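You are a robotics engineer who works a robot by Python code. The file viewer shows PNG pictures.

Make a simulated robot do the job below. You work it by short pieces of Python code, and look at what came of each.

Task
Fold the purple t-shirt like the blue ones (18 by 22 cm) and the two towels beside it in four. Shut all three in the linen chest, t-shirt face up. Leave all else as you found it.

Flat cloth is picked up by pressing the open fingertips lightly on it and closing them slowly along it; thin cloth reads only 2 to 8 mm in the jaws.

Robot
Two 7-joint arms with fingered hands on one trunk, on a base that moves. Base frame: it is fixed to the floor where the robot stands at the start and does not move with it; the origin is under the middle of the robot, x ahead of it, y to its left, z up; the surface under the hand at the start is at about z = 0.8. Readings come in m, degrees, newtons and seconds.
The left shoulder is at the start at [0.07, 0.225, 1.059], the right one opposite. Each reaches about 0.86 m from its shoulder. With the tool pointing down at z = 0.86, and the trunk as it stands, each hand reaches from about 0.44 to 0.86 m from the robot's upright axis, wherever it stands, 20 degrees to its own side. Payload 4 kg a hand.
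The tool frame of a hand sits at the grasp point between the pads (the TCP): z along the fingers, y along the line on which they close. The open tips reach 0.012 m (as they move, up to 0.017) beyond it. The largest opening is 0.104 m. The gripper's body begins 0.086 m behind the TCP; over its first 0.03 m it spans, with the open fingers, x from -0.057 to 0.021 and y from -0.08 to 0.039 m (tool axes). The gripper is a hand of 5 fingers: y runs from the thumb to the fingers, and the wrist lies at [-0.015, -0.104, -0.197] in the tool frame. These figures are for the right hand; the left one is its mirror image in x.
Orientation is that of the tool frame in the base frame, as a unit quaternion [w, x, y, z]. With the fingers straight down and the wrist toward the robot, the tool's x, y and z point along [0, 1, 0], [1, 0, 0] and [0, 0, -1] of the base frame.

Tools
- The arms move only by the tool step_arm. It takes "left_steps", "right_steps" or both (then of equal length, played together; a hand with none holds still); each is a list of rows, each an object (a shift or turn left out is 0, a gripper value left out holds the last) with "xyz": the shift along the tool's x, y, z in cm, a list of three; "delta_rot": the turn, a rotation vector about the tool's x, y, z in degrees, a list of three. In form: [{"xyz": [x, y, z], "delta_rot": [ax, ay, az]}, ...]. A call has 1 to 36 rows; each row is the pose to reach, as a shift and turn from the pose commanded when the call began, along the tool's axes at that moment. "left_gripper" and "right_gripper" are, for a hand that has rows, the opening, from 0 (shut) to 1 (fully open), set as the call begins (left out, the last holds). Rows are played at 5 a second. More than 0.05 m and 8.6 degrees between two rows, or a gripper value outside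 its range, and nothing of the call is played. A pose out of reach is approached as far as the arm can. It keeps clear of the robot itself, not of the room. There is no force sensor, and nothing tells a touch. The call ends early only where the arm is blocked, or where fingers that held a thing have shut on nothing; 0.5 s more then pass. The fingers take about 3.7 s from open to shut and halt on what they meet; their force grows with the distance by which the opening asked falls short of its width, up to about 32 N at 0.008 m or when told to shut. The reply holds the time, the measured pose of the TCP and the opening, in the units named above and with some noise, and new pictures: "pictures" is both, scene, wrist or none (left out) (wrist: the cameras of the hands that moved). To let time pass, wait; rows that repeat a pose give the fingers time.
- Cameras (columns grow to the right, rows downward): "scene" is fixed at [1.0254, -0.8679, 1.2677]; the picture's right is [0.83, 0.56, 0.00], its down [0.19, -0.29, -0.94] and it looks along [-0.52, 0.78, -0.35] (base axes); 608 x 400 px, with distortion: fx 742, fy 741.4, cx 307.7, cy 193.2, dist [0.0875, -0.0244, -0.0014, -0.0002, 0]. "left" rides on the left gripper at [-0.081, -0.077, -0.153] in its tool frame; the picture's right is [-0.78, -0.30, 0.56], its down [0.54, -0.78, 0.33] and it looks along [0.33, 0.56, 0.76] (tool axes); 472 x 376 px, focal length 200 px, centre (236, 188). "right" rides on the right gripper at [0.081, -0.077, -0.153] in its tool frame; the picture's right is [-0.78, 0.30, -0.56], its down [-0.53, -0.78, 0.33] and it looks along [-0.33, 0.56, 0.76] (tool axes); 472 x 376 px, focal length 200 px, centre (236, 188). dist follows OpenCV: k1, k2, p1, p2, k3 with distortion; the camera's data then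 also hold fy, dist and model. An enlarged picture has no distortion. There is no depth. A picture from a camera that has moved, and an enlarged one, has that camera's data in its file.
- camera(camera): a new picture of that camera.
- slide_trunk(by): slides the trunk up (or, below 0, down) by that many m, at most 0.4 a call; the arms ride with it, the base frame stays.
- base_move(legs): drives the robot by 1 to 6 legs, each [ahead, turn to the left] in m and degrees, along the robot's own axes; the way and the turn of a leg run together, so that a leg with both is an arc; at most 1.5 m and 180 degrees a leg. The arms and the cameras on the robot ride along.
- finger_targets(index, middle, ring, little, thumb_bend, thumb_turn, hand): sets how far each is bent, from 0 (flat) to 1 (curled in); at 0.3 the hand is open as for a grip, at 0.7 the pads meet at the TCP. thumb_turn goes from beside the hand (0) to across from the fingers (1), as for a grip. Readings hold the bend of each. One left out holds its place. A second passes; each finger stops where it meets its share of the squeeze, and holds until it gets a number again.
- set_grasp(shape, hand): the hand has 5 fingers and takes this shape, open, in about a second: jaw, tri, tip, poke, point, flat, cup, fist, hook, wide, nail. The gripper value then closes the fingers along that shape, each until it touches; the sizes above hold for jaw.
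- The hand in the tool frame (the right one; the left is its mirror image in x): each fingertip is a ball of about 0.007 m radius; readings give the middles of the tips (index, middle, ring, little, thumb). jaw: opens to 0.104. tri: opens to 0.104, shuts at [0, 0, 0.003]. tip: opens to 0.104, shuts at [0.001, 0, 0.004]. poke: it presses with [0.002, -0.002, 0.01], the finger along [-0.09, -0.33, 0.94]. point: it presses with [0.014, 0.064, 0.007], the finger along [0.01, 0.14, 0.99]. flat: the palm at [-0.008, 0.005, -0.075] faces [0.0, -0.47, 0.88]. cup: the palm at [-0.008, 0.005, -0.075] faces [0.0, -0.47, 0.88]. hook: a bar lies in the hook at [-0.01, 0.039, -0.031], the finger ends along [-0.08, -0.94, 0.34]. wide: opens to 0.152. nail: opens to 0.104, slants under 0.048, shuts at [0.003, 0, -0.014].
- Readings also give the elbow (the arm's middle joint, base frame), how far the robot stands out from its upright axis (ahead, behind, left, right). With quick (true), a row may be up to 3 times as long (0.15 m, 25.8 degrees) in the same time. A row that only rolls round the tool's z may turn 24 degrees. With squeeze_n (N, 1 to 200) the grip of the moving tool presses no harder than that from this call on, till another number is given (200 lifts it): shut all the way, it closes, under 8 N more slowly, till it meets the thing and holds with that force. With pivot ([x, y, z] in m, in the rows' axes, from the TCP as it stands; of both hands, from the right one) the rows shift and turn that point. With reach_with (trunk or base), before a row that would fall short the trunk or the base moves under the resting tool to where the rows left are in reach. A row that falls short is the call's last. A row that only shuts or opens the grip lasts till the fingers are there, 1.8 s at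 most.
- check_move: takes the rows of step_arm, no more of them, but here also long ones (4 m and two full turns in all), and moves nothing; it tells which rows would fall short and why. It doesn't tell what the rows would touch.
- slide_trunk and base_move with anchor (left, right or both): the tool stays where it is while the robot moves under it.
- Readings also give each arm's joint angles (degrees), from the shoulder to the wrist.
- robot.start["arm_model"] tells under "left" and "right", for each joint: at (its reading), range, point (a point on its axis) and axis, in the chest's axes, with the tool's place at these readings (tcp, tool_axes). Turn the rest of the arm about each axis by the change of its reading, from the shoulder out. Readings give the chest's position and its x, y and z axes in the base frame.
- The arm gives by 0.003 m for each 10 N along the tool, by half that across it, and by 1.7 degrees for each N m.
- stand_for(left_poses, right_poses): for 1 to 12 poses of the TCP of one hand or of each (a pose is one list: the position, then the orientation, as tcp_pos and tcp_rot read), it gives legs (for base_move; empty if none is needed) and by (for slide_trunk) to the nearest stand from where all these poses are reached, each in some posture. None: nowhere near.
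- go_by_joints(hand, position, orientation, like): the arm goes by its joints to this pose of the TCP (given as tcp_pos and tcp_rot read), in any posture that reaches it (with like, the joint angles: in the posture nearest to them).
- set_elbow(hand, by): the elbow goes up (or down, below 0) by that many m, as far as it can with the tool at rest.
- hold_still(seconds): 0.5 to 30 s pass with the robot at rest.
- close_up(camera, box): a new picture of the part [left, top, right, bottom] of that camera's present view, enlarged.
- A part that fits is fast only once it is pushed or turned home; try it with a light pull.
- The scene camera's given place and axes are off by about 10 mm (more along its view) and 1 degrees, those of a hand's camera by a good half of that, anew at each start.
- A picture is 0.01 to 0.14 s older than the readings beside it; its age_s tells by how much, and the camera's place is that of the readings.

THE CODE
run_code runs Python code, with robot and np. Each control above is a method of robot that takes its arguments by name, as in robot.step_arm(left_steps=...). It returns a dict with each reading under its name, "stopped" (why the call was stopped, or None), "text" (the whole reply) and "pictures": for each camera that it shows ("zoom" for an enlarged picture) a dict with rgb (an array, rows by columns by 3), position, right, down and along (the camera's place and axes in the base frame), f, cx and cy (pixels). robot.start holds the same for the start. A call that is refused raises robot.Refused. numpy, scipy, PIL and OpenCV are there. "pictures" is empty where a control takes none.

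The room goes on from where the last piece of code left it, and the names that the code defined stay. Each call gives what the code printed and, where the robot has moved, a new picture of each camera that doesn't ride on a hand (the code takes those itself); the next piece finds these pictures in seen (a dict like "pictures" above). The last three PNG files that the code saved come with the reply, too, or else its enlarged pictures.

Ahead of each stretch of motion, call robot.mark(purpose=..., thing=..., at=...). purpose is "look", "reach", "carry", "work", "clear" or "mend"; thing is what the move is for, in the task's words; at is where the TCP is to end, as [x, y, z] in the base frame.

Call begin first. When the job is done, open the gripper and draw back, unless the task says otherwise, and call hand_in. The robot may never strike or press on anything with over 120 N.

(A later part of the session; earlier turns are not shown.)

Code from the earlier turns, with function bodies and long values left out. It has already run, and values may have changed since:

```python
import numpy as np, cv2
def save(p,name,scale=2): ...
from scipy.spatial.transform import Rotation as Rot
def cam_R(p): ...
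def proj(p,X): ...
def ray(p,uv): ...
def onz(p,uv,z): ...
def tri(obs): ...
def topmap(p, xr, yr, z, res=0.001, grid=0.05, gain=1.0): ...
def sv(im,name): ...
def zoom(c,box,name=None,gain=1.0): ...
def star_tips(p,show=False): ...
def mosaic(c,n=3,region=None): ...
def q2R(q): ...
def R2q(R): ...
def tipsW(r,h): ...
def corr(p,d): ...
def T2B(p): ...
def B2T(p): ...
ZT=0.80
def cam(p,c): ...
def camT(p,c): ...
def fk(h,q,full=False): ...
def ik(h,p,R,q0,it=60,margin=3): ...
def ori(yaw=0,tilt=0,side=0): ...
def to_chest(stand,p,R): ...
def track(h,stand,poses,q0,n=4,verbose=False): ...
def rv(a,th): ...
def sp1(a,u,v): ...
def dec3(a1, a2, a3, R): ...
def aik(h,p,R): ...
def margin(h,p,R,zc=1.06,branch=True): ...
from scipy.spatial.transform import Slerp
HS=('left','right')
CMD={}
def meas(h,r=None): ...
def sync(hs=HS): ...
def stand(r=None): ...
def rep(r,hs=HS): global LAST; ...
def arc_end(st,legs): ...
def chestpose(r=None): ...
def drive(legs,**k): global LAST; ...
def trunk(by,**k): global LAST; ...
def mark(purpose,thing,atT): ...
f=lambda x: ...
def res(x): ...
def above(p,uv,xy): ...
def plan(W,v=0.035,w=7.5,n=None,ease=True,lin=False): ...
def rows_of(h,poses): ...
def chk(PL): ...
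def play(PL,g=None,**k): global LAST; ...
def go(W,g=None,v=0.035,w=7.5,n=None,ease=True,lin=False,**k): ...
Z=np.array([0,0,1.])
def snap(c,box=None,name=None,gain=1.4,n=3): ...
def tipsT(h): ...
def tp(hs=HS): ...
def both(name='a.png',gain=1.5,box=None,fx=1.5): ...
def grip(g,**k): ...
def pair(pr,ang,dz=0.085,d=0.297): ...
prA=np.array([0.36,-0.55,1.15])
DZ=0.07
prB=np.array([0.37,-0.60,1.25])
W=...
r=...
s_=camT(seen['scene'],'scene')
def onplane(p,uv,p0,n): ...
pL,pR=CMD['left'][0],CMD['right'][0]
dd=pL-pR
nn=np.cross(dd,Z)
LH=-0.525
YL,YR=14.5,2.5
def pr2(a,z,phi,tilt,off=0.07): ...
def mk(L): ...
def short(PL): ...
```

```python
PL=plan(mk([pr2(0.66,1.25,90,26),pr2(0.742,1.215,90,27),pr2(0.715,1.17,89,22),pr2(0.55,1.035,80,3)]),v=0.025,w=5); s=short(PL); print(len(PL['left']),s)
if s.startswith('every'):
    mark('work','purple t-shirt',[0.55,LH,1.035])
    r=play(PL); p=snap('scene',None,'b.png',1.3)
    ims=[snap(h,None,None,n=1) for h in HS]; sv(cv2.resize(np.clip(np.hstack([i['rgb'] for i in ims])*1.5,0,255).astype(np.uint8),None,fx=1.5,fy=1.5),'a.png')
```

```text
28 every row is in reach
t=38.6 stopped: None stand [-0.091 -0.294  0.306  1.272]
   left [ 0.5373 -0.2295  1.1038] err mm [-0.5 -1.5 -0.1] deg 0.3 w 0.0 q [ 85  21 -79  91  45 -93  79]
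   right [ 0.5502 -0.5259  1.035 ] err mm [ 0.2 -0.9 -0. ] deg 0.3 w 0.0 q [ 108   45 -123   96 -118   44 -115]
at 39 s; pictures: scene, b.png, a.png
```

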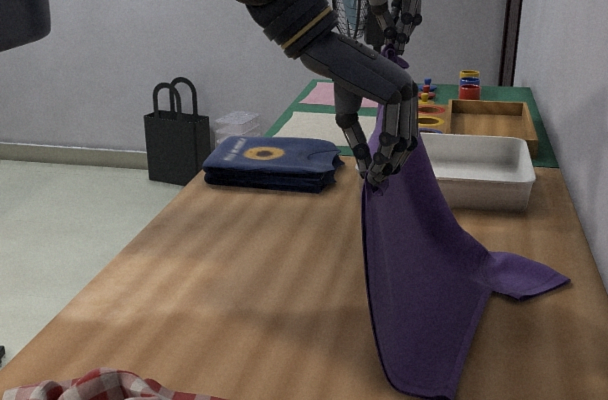

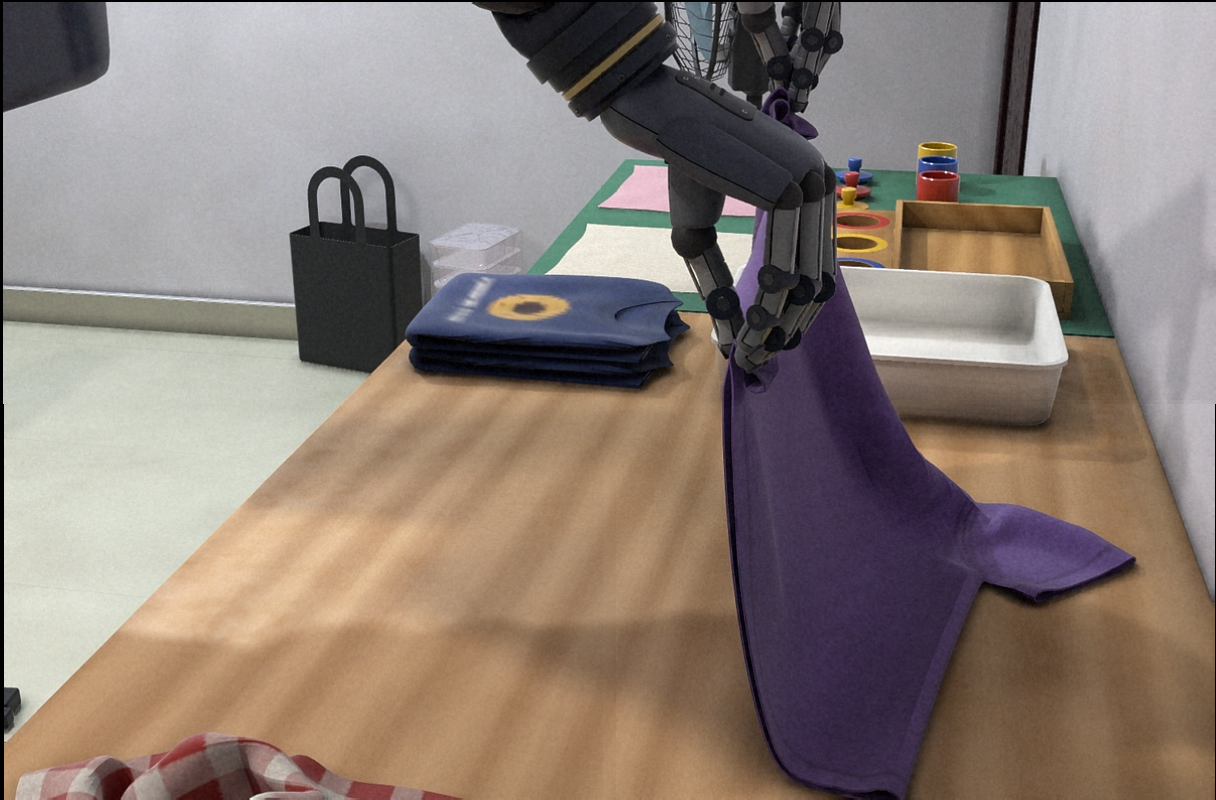

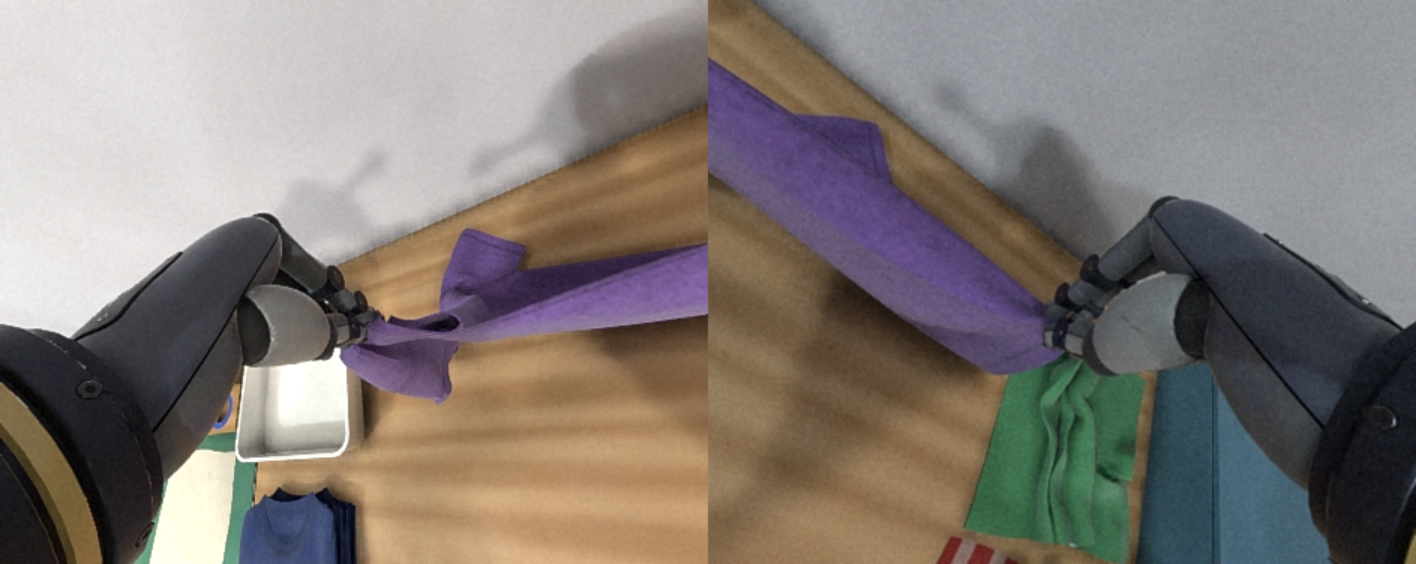

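```python
p=snap('left',[200,130,380,290],'a.png',1.5)
im=cv2.resize(np.clip(p['rgb']*1.6,0,255).astype(np.uint8),None,fx=2,fy=2,interpolation=cv2.INTER_CUBIC); sv(im,'a.png')
pl_=snap('left')
sv(topmap(pl_,(0.3,0.85),(-0.6,0.05),ZT+0.003,res=0.0007,grid=0.05,gain=1.5),'b.png')
ps_=snap('scene')
sv(topmap(ps_,(0.3,0.85),(-0.6,0.05),ZT+0.003,res=0.0007,grid=0.05,gain=1.5),'c.png')
```

```text
at 39 s; pictures: a.png, b.png, c.png
```

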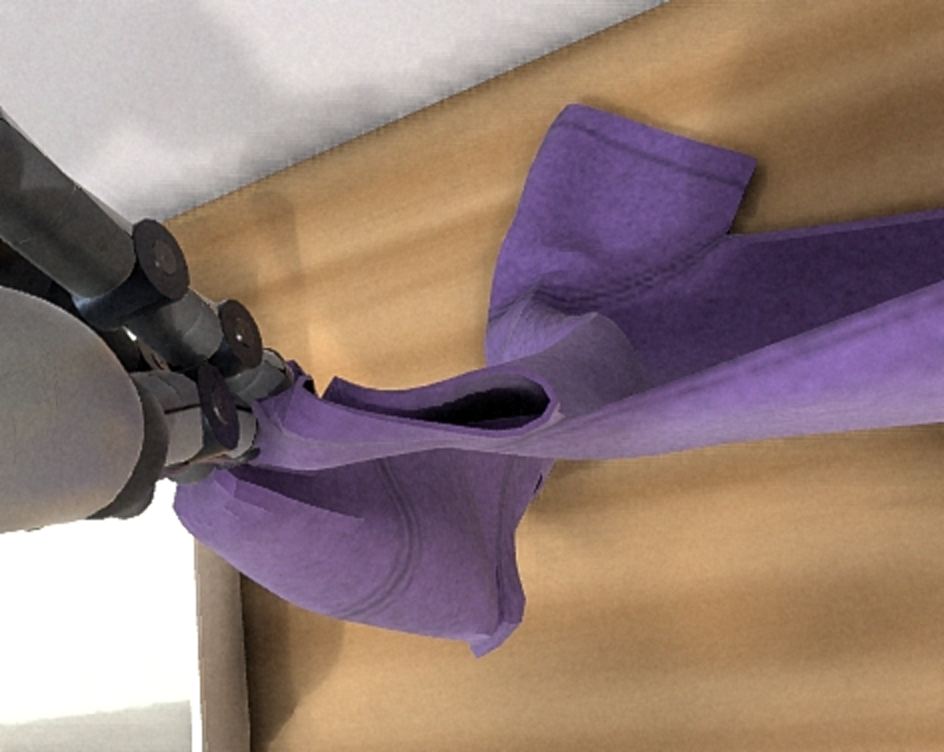

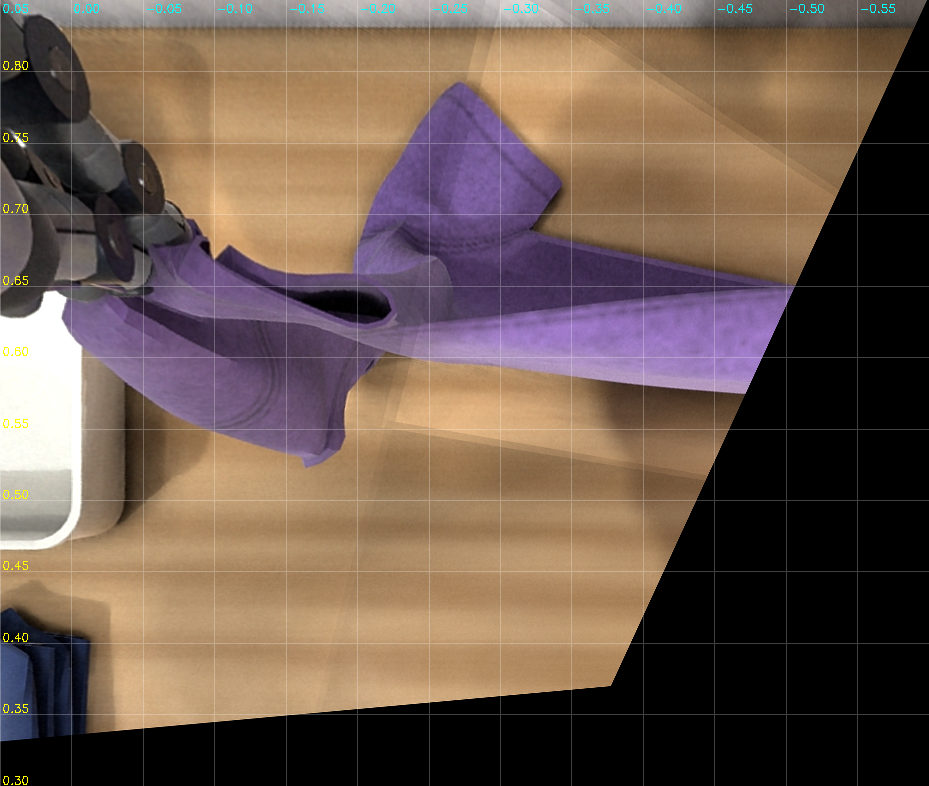

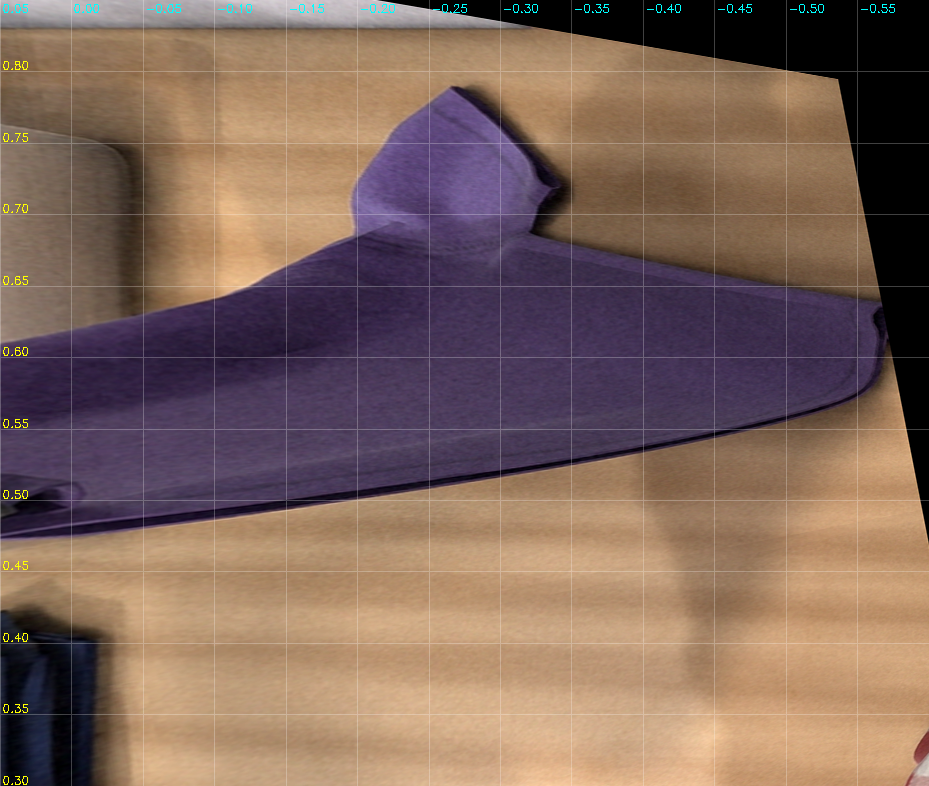

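```python
LH=-0.51
PL=plan(mk([pr2(0.44,0.99,68,0)]),v=0.02,w=5); s=short(PL); print(len(PL['left']),s)
def views(box=[170,110,400,294],gain=1.6):
    ims=[]
    for h in HS:
        b=box if h=='left' else [472-box[2],box[1],472-box[0],box[3]]
        p=snap(h,b); ims.append(np.clip(p['rgb']*gain,0,255).astype(np.uint8))
    H=min(i.shape[0] for i in ims)
    sv(cv2.resize(np.hstack([i[:H] for i in ims]),None,fx=1.5,fy=1.5,interpolation=cv2.INTER_CUBIC),'a.png')
if s.startswith('every'):
    mark('work','purple t-shirt',[0.44,LH,0.99])
    r=play(PL); ps_=snap('scene',None,'b.png',1.3); views()
```

```text
9 every row is in reach
t=41.2 stopped: None stand [-0.091 -0.294  0.306  1.267]
   left [ 0.4132 -0.2141  1.0548] err mm [-0.6 -1.1 -0.1] deg 0.3 w 0.0 q [  78   30  -80  117   46 -103   94]
   right [ 0.4398 -0.5108  0.9895] err mm [-0.2 -0.8 -0.5] deg 0.2 w 0.0 q [ 106   53 -126  118 -132   53  -99]
at 41 s; pictures: scene, b.png, a.png
```

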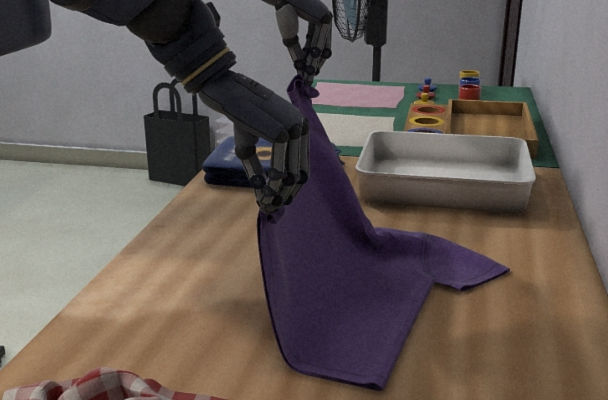

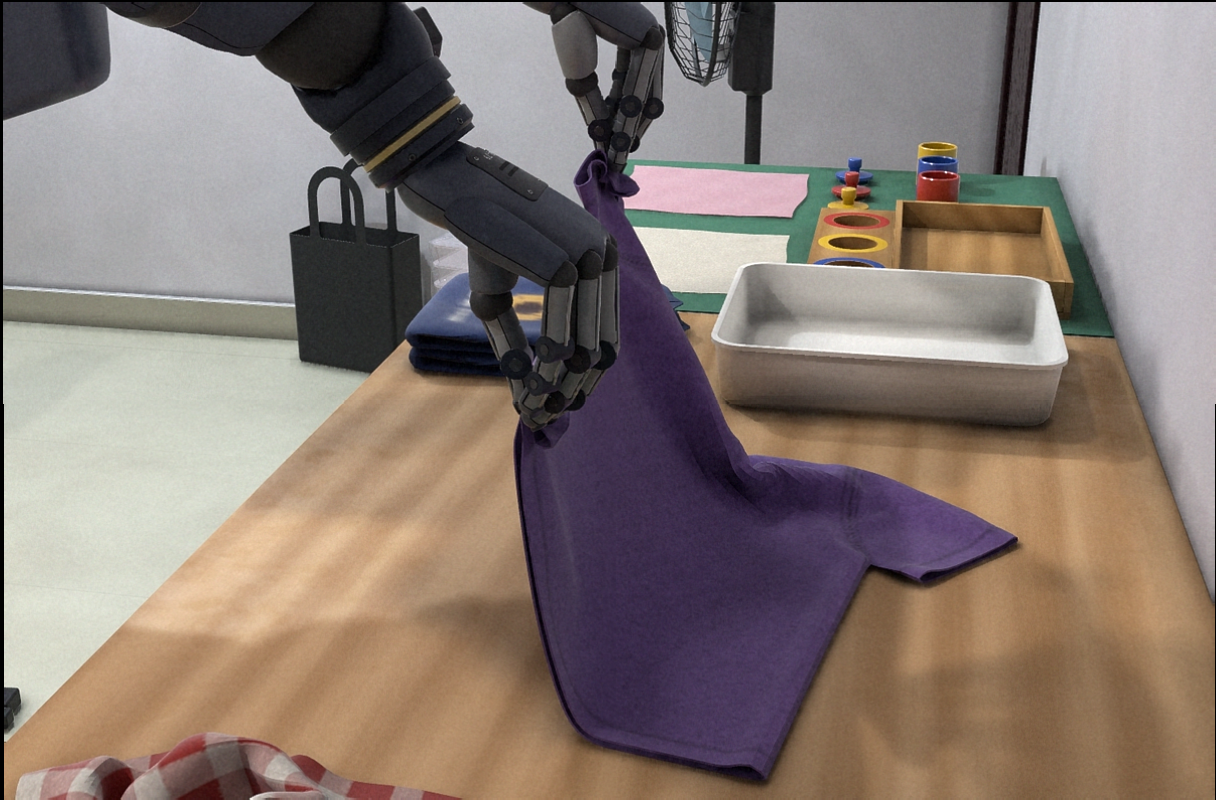

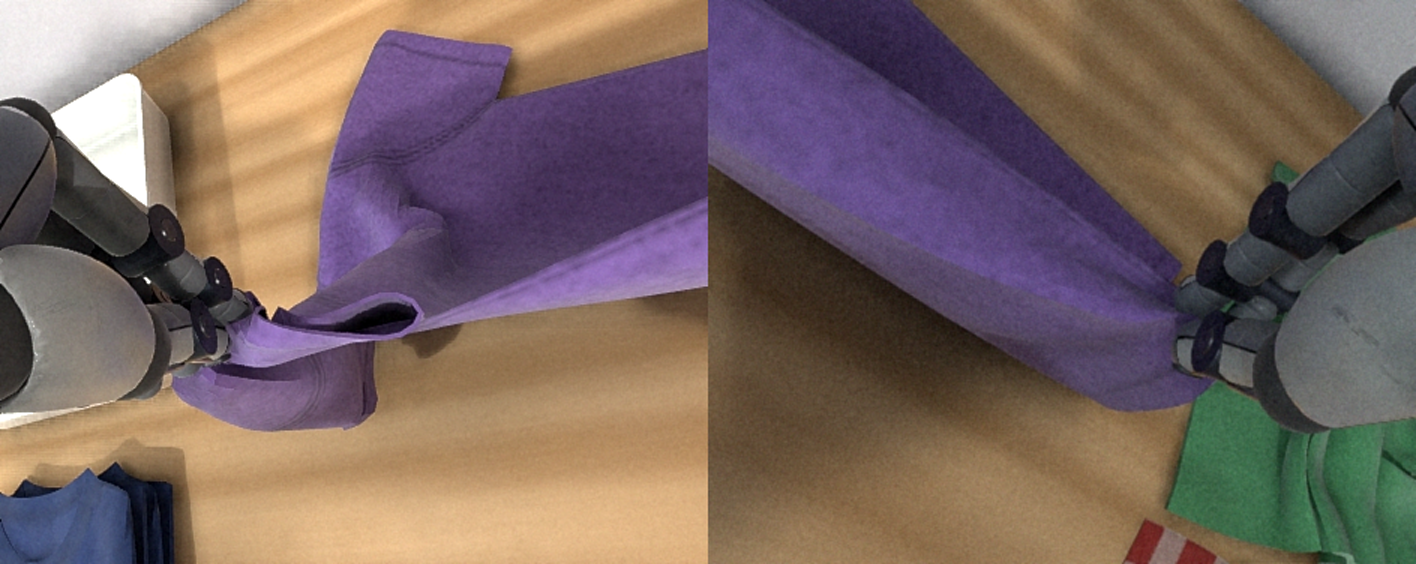

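```python
print([onz(ps_,uv,0.803).round(3) for uv in [(1018,540),(920,582),(870,565),(768,778),(580,737)]])
LH=-0.53
PL=plan(mk([pr2(0.335,0.905,55,0)]),v=0.02,w=5); s=short(PL); print(len(PL['left']),s)
if s.startswith('every'):
    mark('work','purple t-shirt',[0.335,LH,0.905])
    r=play(PL); ps_=snap('scene',None,'b.png',1.3); views()
```

```text
[array([ 0.713, -0.255,  0.803]), array([ 0.646, -0.33 ,  0.803]), array([ 0.613, -0.312,  0.803]), array([ 0.568, -0.562,  0.803]), array([ 0.464, -0.545,  0.803])]
10 every row is in reach
t=44.0 stopped: None stand [-0.091 -0.293  0.306  1.267]
   left [ 0.2942 -0.2345  0.9627] err mm [-0.6 -1.5  0.4] deg 0.3 w 0.0 q [  76   24 -102  132   38 -106  121]
   right [ 0.335  -0.5307  0.9053] err mm [ 0.  -0.7  0.3] deg 0.2 w 0.0 q [  85   65 -122  131 -159   58  -89]
at 44 s; pictures: scene, b.png, a.png
```

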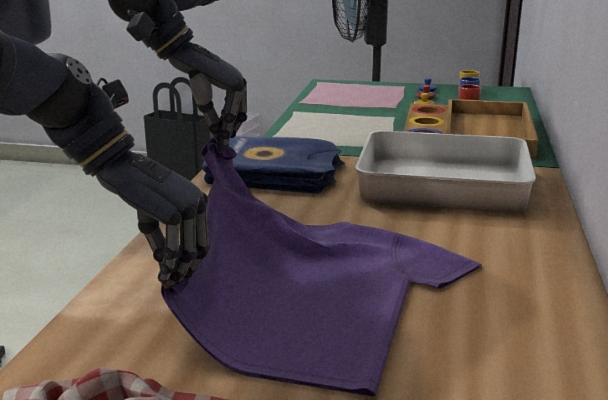

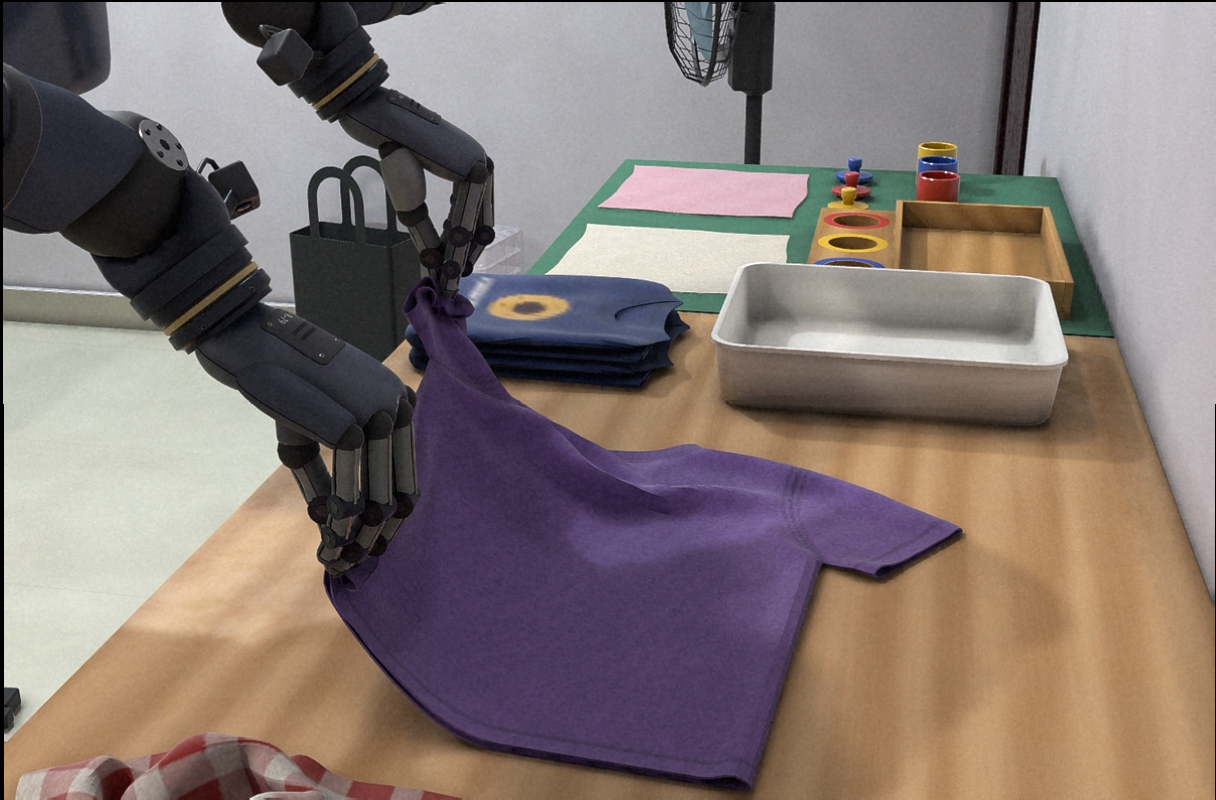

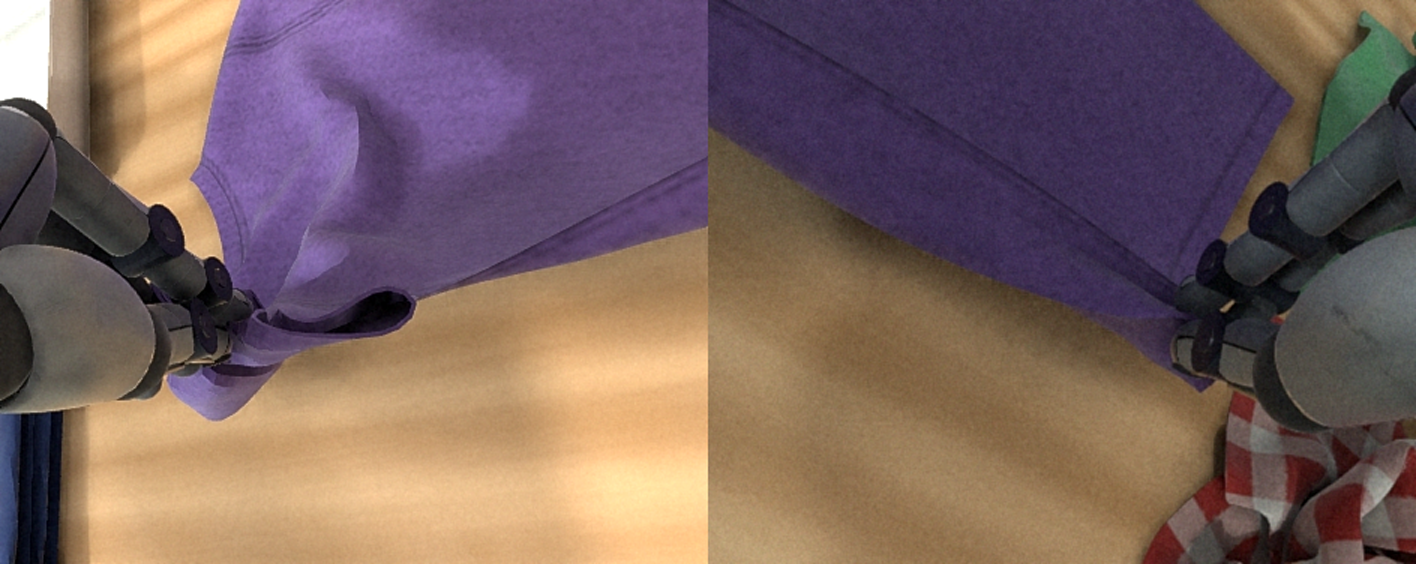

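```python
pl_=snap('left'); pr_=snap('right')
def maps(ps,ar=(0.15,0.8),lr=(-0.65,0.0),z=0.804,name='c.png',res=0.001,gain=1.5):
    sv(np.hstack([topmap(p,ar,lr,z,res=res,grid=0.05,gain=gain) for p in ps]),name)
maps([ps_,pl_]); maps([pr_],name='d.png',gain=2)
```

```text
at 44 s; pictures: c.png, d.png
```

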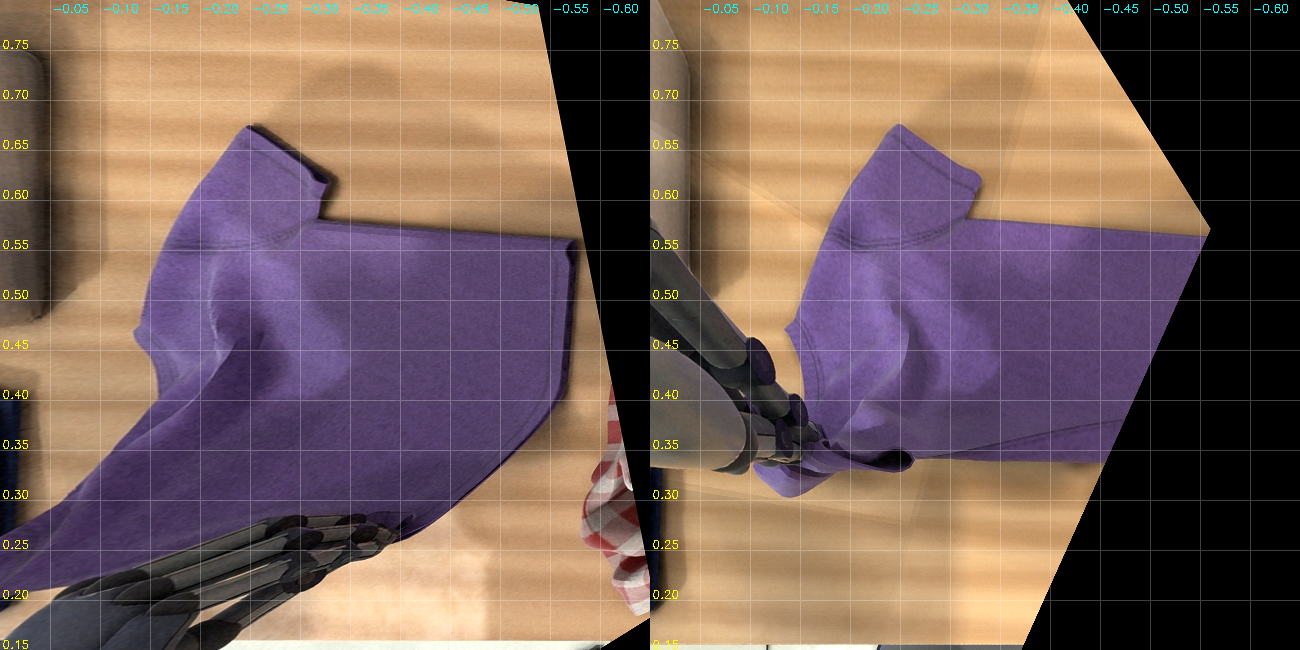

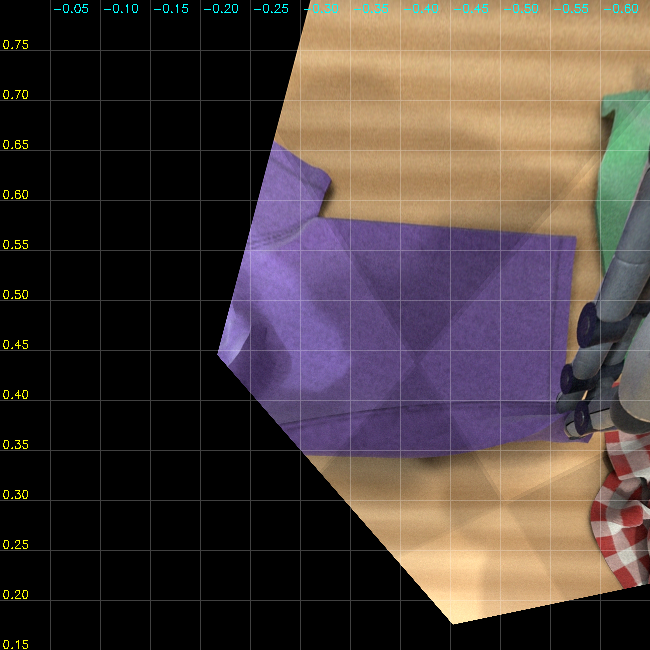

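```python
def Wf(ty=0,yr=0):
    return {'left':[([0.28,-0.238,0.915],ori(YL,0)),([0.335,-0.240,0.918],ori(YL,-3)),([0.39,-0.243,0.888],ori(YL,-3)),([0.43,-0.246,0.835],ori(YL,0))],
        'right':[([0.312,-0.536,0.866],ori(YR+yr,ty)),([0.315,-0.538,0.856],ori(YR+yr,ty)),([0.327,-0.539,0.843],ori(YR+yr,ty)),([0.338,-0.540,0.828],ori(YR+yr,ty))]}
for ty,yr in [(0,0),(-8,0),(-12,0),(0,-10),(-8,-8)]:
    PL=plan(Wf(ty,yr),v=0.018,w=5); print(ty,yr,len(PL['left']),short(PL))
```

```text
0 0 15 right hand would fall short: row 3, 4, 5, 6, 7, 9, 10, 11, 12, 13, 14, 15 (row 3: joint 5 at its end (1 is at the shoulder); short by 0.005 m and 0.0 degrees; another posture of the arm reaches the last pose; with reach_with the robot looks for a place from which the rows are in reach)
-8 0 15 every row is in reach
-12 0 16 every row is in reach
0 -10 15 right hand would fall short: row 3, 4, 5, 6, 7, 8, 9, 10, 11, 12, 13, 14, 15 (row 3: joint 5 at its end (1 is at the shoulder); short by 0.013 m and 3.0 degrees; another posture of the arm reaches the last pose; with reach_with the robot looks for a place from which the rows are in reach)
-8 -8 16 every row is in reach
at 44 s; pictures: scene
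```

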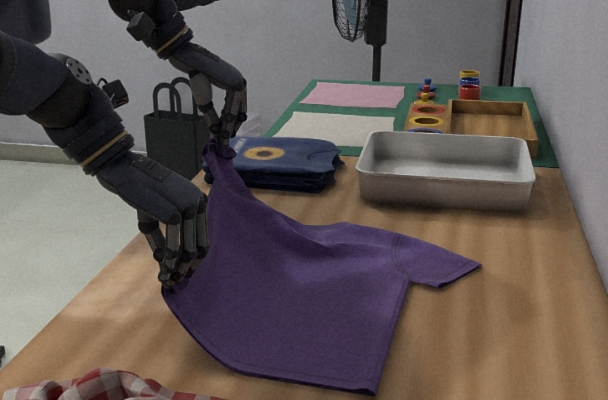

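```python
mark('work','purple t-shirt',[0.338,-0.54,0.828])
r=go(Wf(-8,0),v=0.018,w=5); ps_=snap('scene',None,'b.png',1.3); pl_=snap('left'); pr_=snap('right'); maps([pr_,pl_],z=0.808); views()
```

```text
t=47.8 stopped: None stand [-0.091 -0.293  0.306  1.269]
   left [ 0.4294 -0.2467  0.8348] err mm [-0.6 -0.7 -0.2] deg 0.1 w 0.0 q [  69   19 -107   95   29  -78  109]
   right [ 0.3385 -0.5408  0.8275] err mm [ 0.5 -0.8 -0.5] deg 0.3 w 0.0 q [  75   60 -120  117 -155   50  -92]
at 48 s; pictures: scene, b.png, c.png, a.png
```

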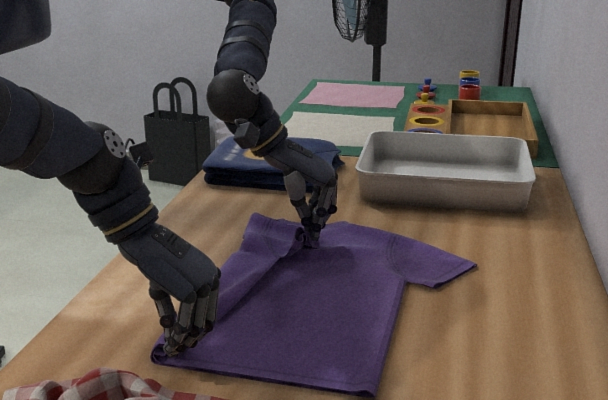

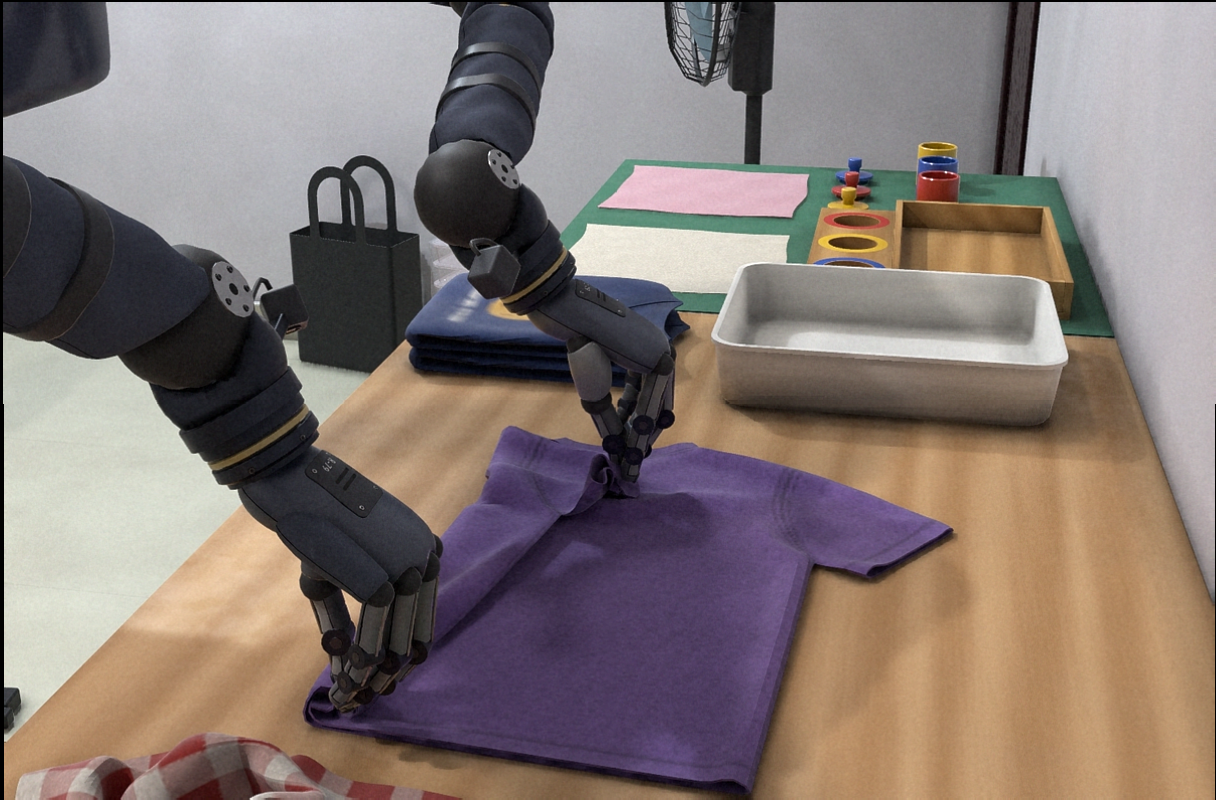

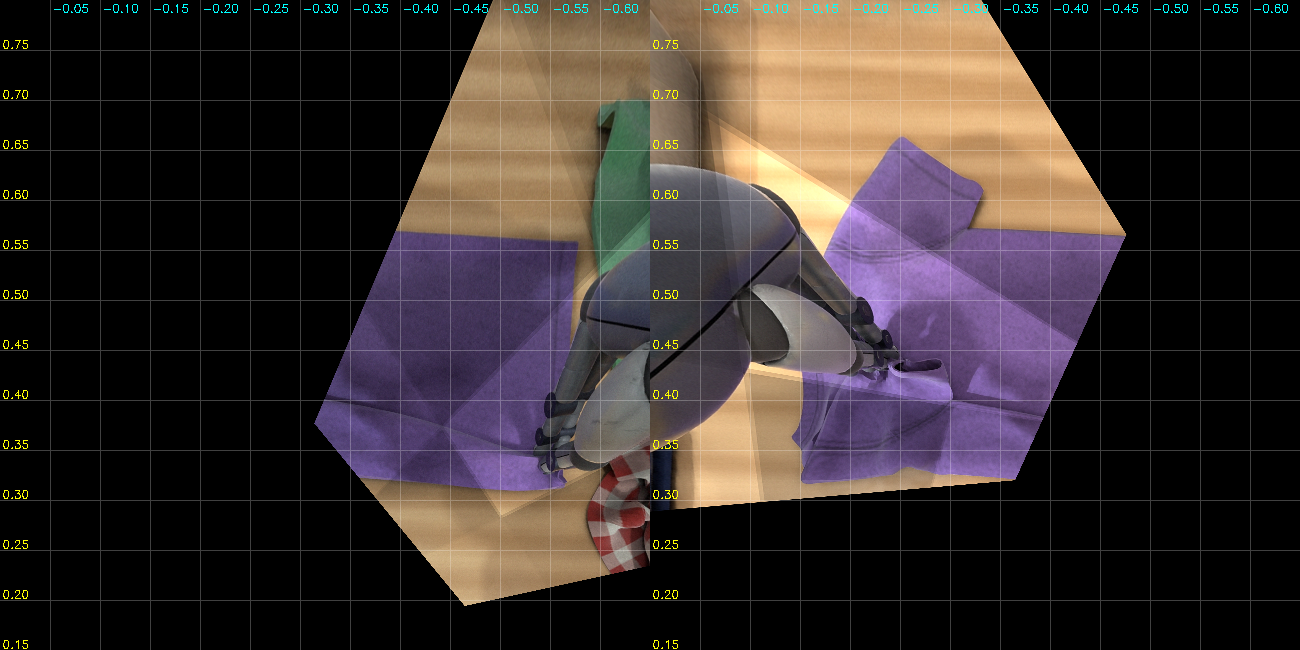

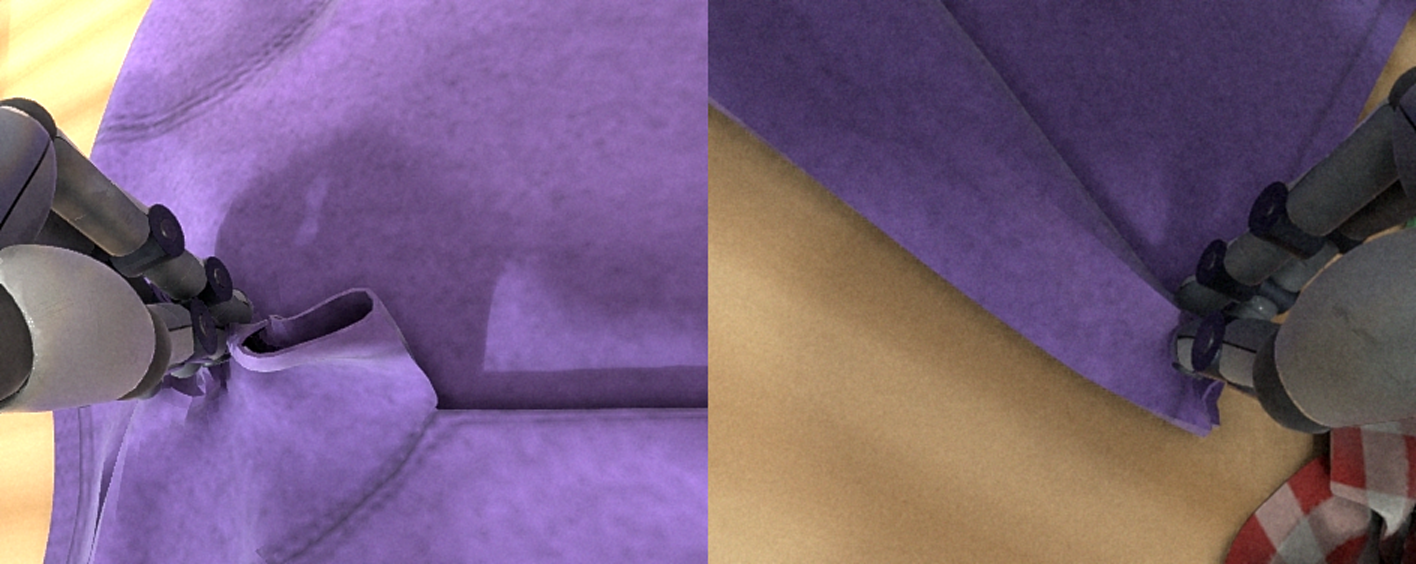

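```python
def off(h,d,R=None): return (CMD[h][0]+np.array(d,float),CMD[h][1] if R is None else R)
def lin(h,d,n,R=None):
    p0,R0_=CMD[h]; sl=Slerp([0,1],Rot.from_matrix([R0_,R0_ if R is None else R]))
    return [(p0+np.array(d,float)*(i+1)/n,sl((i+1)/n).as_matrix()) for i in range(n)]
mark('clear','purple t-shirt',[0.42,-0.545,0.89])
PL={h:lin(h,[0.018,0,0.002],6) for h in HS}
r=play(PL,{'left':0.3,'right':0.3})
r=go({'left':[off('left',[0.012,0,0.03]),([0.52,-0.245,0.90],ori(10))],'right':[off('right',[0.012,0,0.03]),([0.43,-0.548,0.89],ori(0))]},v=0.025)
ps_=snap('scene',None,'b.png',1.3); pl_=snap('left'); pr_=snap('right'); maps([pr_,pl_],z=0.804)
```

```text
t=49.4 stopped: None stand [-0.091 -0.294  0.306  1.269]
   left [ 0.4471 -0.2469  0.8369] err mm [-0.9 -0.9 -0.1] deg 0.2 w 0.0327 q [  70   19 -106   92   30  -76  106]
   right [ 0.3559 -0.5406  0.8295] err mm [-0.1 -0.6 -0.5] deg 0.3 w 0.0327 q [  76   58 -119  114 -152   49  -94]
t=50.9 stopped: None stand [-0.091 -0.294  0.306  1.269]
   left [ 0.5199 -0.2454  0.9001] err mm [-0.1 -0.4  0.1] deg 0.4 w 0.0327 q [  77   18 -102   84   40  -70   92]
   right [ 0.4304 -0.5488  0.8895] err mm [ 0.4 -0.8 -0.5] deg 0.3 w 0.0327 q [  82   58 -115  112 -149   50  -97]
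at 51 s; pictures: scene, b.png, c.png
```

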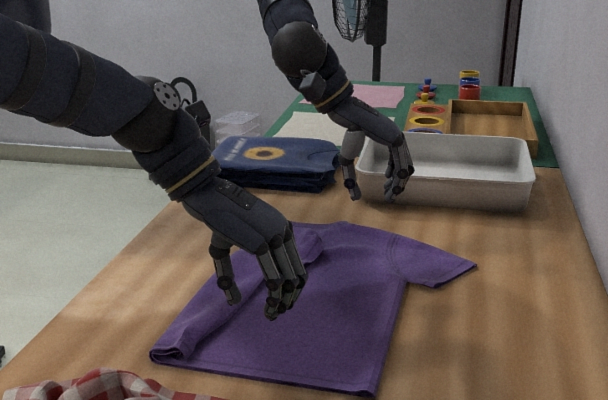

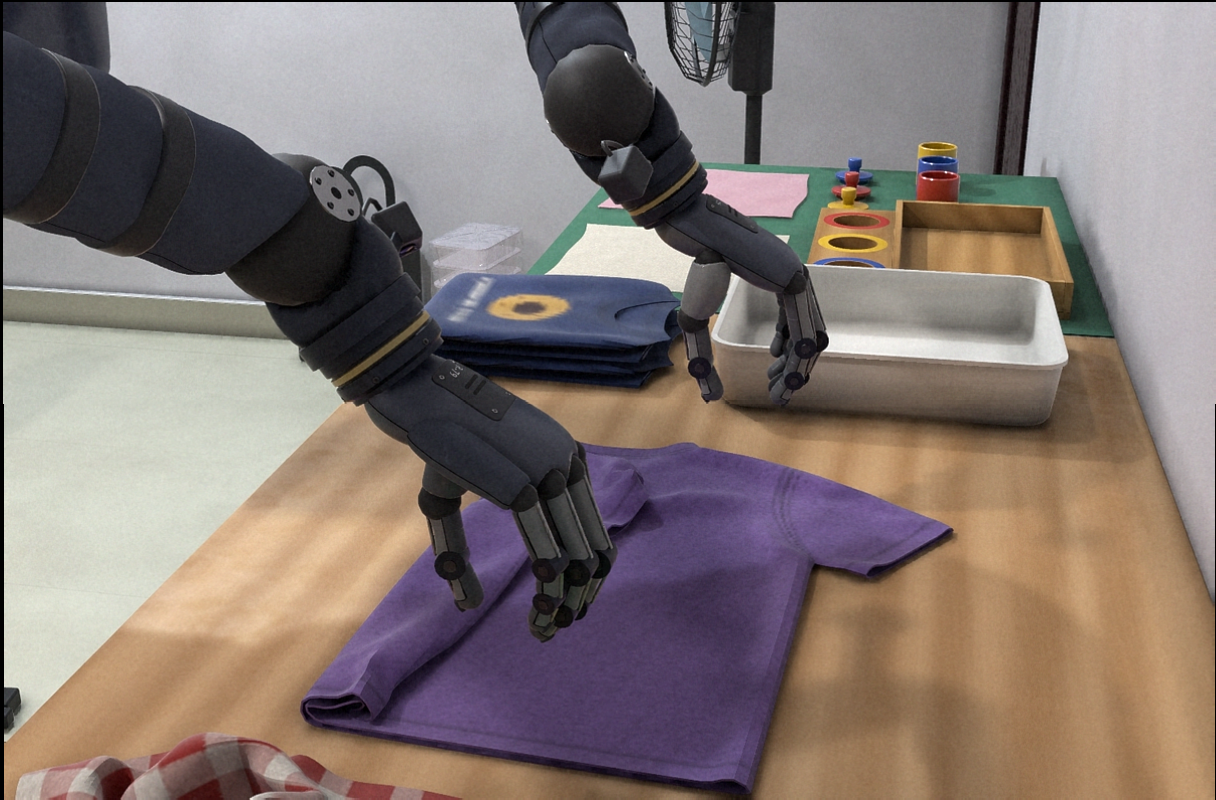

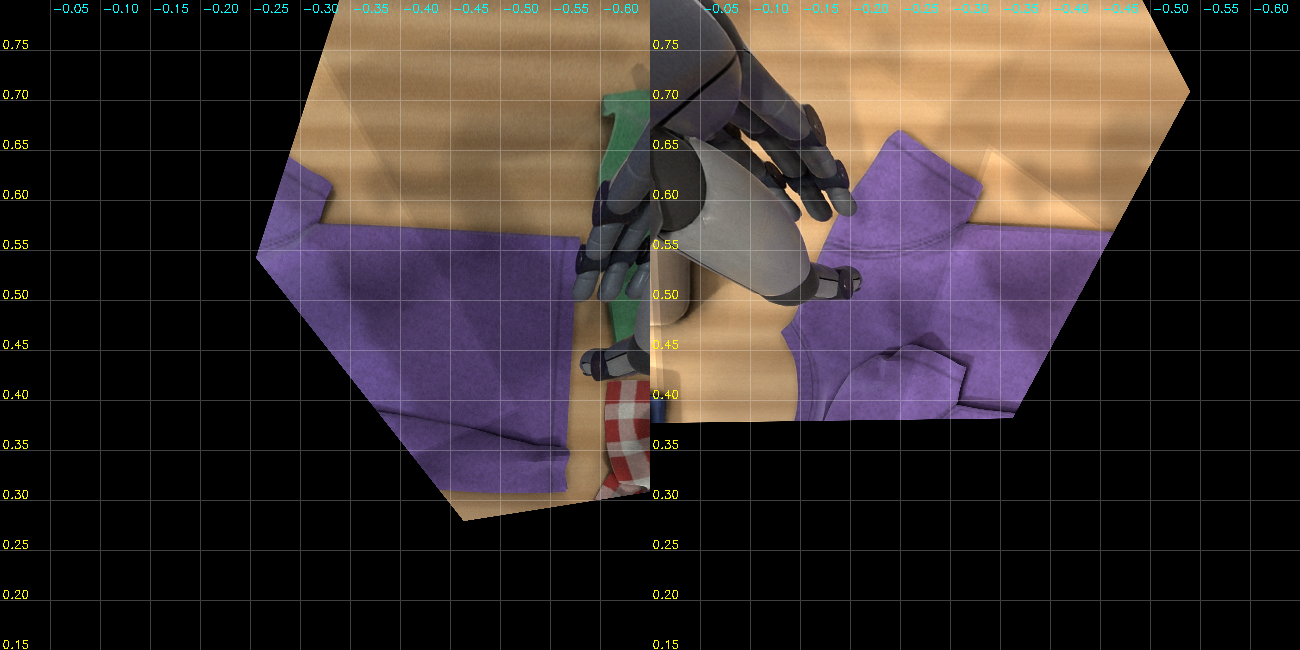

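```python
for zc in (1.10,1.15,1.2):
    st=stand()[:3]+(zc,)
    print(zc,[round(margin(h,*to_chest(st,p,R),zc)[0]) for h,p,R in [('left',[0.648,-0.254,0.812],ori(6)),('left',[0.50,-0.25,0.95],ori(4,15)),('left',[0.37,-0.24,0.835],ori(4,30)),('left',[0.37,-0.24,0.835],ori(4,15)),('right',[0.54,-0.556,0.812],ori(3)),('right',[0.44,-0.55,0.83],ori(3,30)),('right',[0.44,-0.55,0.83],ori(3,15))]])
```

```text
1.1 [29, 36, 13, 14, 41, -1, 9]
1.15 [26, 37, 18, 19, 36, 4, 2]
1.2 [22, 37, 25, 24, 32, 10, -1]
at 51 s; pictures: none, as the robot has not moved
```

```python
def marg2(h,st,p,R):
    Q,E,m=aik(h,*to_chest(st,p,R)); sg=1 if h=='left' else -1
    ok=(E[:,2]+st[3]>0.9)&(E[:,1]*sg>0.15)&(E[:,2]<0.22)&(Q[:,5]*sg<0)&(Q[:,4]*sg>0)
    return round(m[ok].max()) if ok.any() else -1
for zc in (1.0,1.05,1.10,1.15):
    st=stand()[:3]+(zc,)
    print(zc,'R',[(y,t,marg2('right',st,[0.44,-0.55,0.83],ori(y,t))) for y in (3,15,25) for t in (15,30)],'L',[marg2('left',st,[0.37,-0.24,0.835],ori(4,t)) for t in (15,30,40)],marg2('left',st,[0.648,-0.254,0.812],ori(6)))
```

```text
1.0 R [(3, 15, 15), (3, 30, 2), (15, 15, 18), (15, 30, 13), (25, 15, 22), (25, 30, 18)] L [11, 6, 5] 30
1.05 R [(3, 15, 16), (3, 30, -1), (15, 15, 19), (15, 30, 8), (25, 15, 23), (25, 30, 20)] L [12, 9, 7] 30
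1.1 R [(3, 15, 9), (3, 30, -1), (15, 15, 21), (15, 30, 4), (25, 15, 26), (25, 30, 19)] L [14, 13, 4] 29
1.15 R [(3, 15, 2), (3, 30, -1), (15, 15, 16), (15, 30, 7), (25, 15, 25), (25, 30, 13)] L [19, 11, 2] 26
at 51 s; pictures: none, as the robot has not moved
```

```python
mark('reach','purple t-shirt',[0.54,-0.556,0.812])
r=trunk(-0.17,anchor='both')
GL=np.array([0.645,-0.255,0]); GR=np.array([0.543,-0.556,0]); RL_,RR_=ori(6),ori(4)
PL=plan({'left':[(GL+0.86*Z+[-0.02,0,0],RL_),(GL+0.825*Z,RL_)],'right':[(GR+0.86*Z+[-0.02,0,0],RR_),(GR+0.825*Z,RR_)]},v=0.03); s=short(PL); print(s)
def tipview(zc=0.8035,hs=HS,name='a.png',box=[150,130,320,266],gain=1.5):
    ims=[]
    for h in hs:
        b=box if h=='left' else [472-box[2],box[1],472-box[0],box[3]]
        p=snap(h,b); im=np.clip(p['rgb']*gain*(1.2 if h=='right' else 1),0,255).astype(np.uint8).copy()
        for t_ in tipsT(h):
            uv=proj(p,[t_[0],t_[1],zc]); cv2.circle(im,tuple(int(a) for a in uv),4,(255,0,0),1)
        ims.append(im)
    H=min(i.shape[0] for i in ims)
    sv(cv2.resize(np.hstack([i[:H] for i in ims]),None,fx=1.5,fy=1.5,interpolation=cv2.INTER_CUBIC),name)
if s.startswith('every'):
    r=play(PL,{'left':0.27,'right':0.27}); tipview()
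```

```text
t=54.0 stopped: None stand [-0.091 -0.294  0.306  1.098]
   left [ 0.52   -0.2458  0.9011] err mm [0. 0. 0.] deg 0.0 w 0.0327 q [ 93  21 -94  92  56 -82  84]
   right [ 0.4303 -0.5489  0.8907] err mm [0. 0. 0.] deg 0.0 w 0.0327 q [ 106   64 -110  121 -121   63 -113]
every row is in reach
t=55.8 stopped: None stand [-0.091 -0.293  0.306  1.098]
   left [ 0.6446 -0.2557  0.8245] err mm [-0.4 -0.7 -0.5] deg 0.1 w 0.0277 q [ 84   6 -94  51  56 -61  61]
   right [ 0.543  -0.5552  0.8245] err mm [-0.   0.8 -0.5] deg 0.4 w 0.0293 q [  94   51 -110   93 -119   47 -126]
at 56 s; pictures: scene, a.png
```

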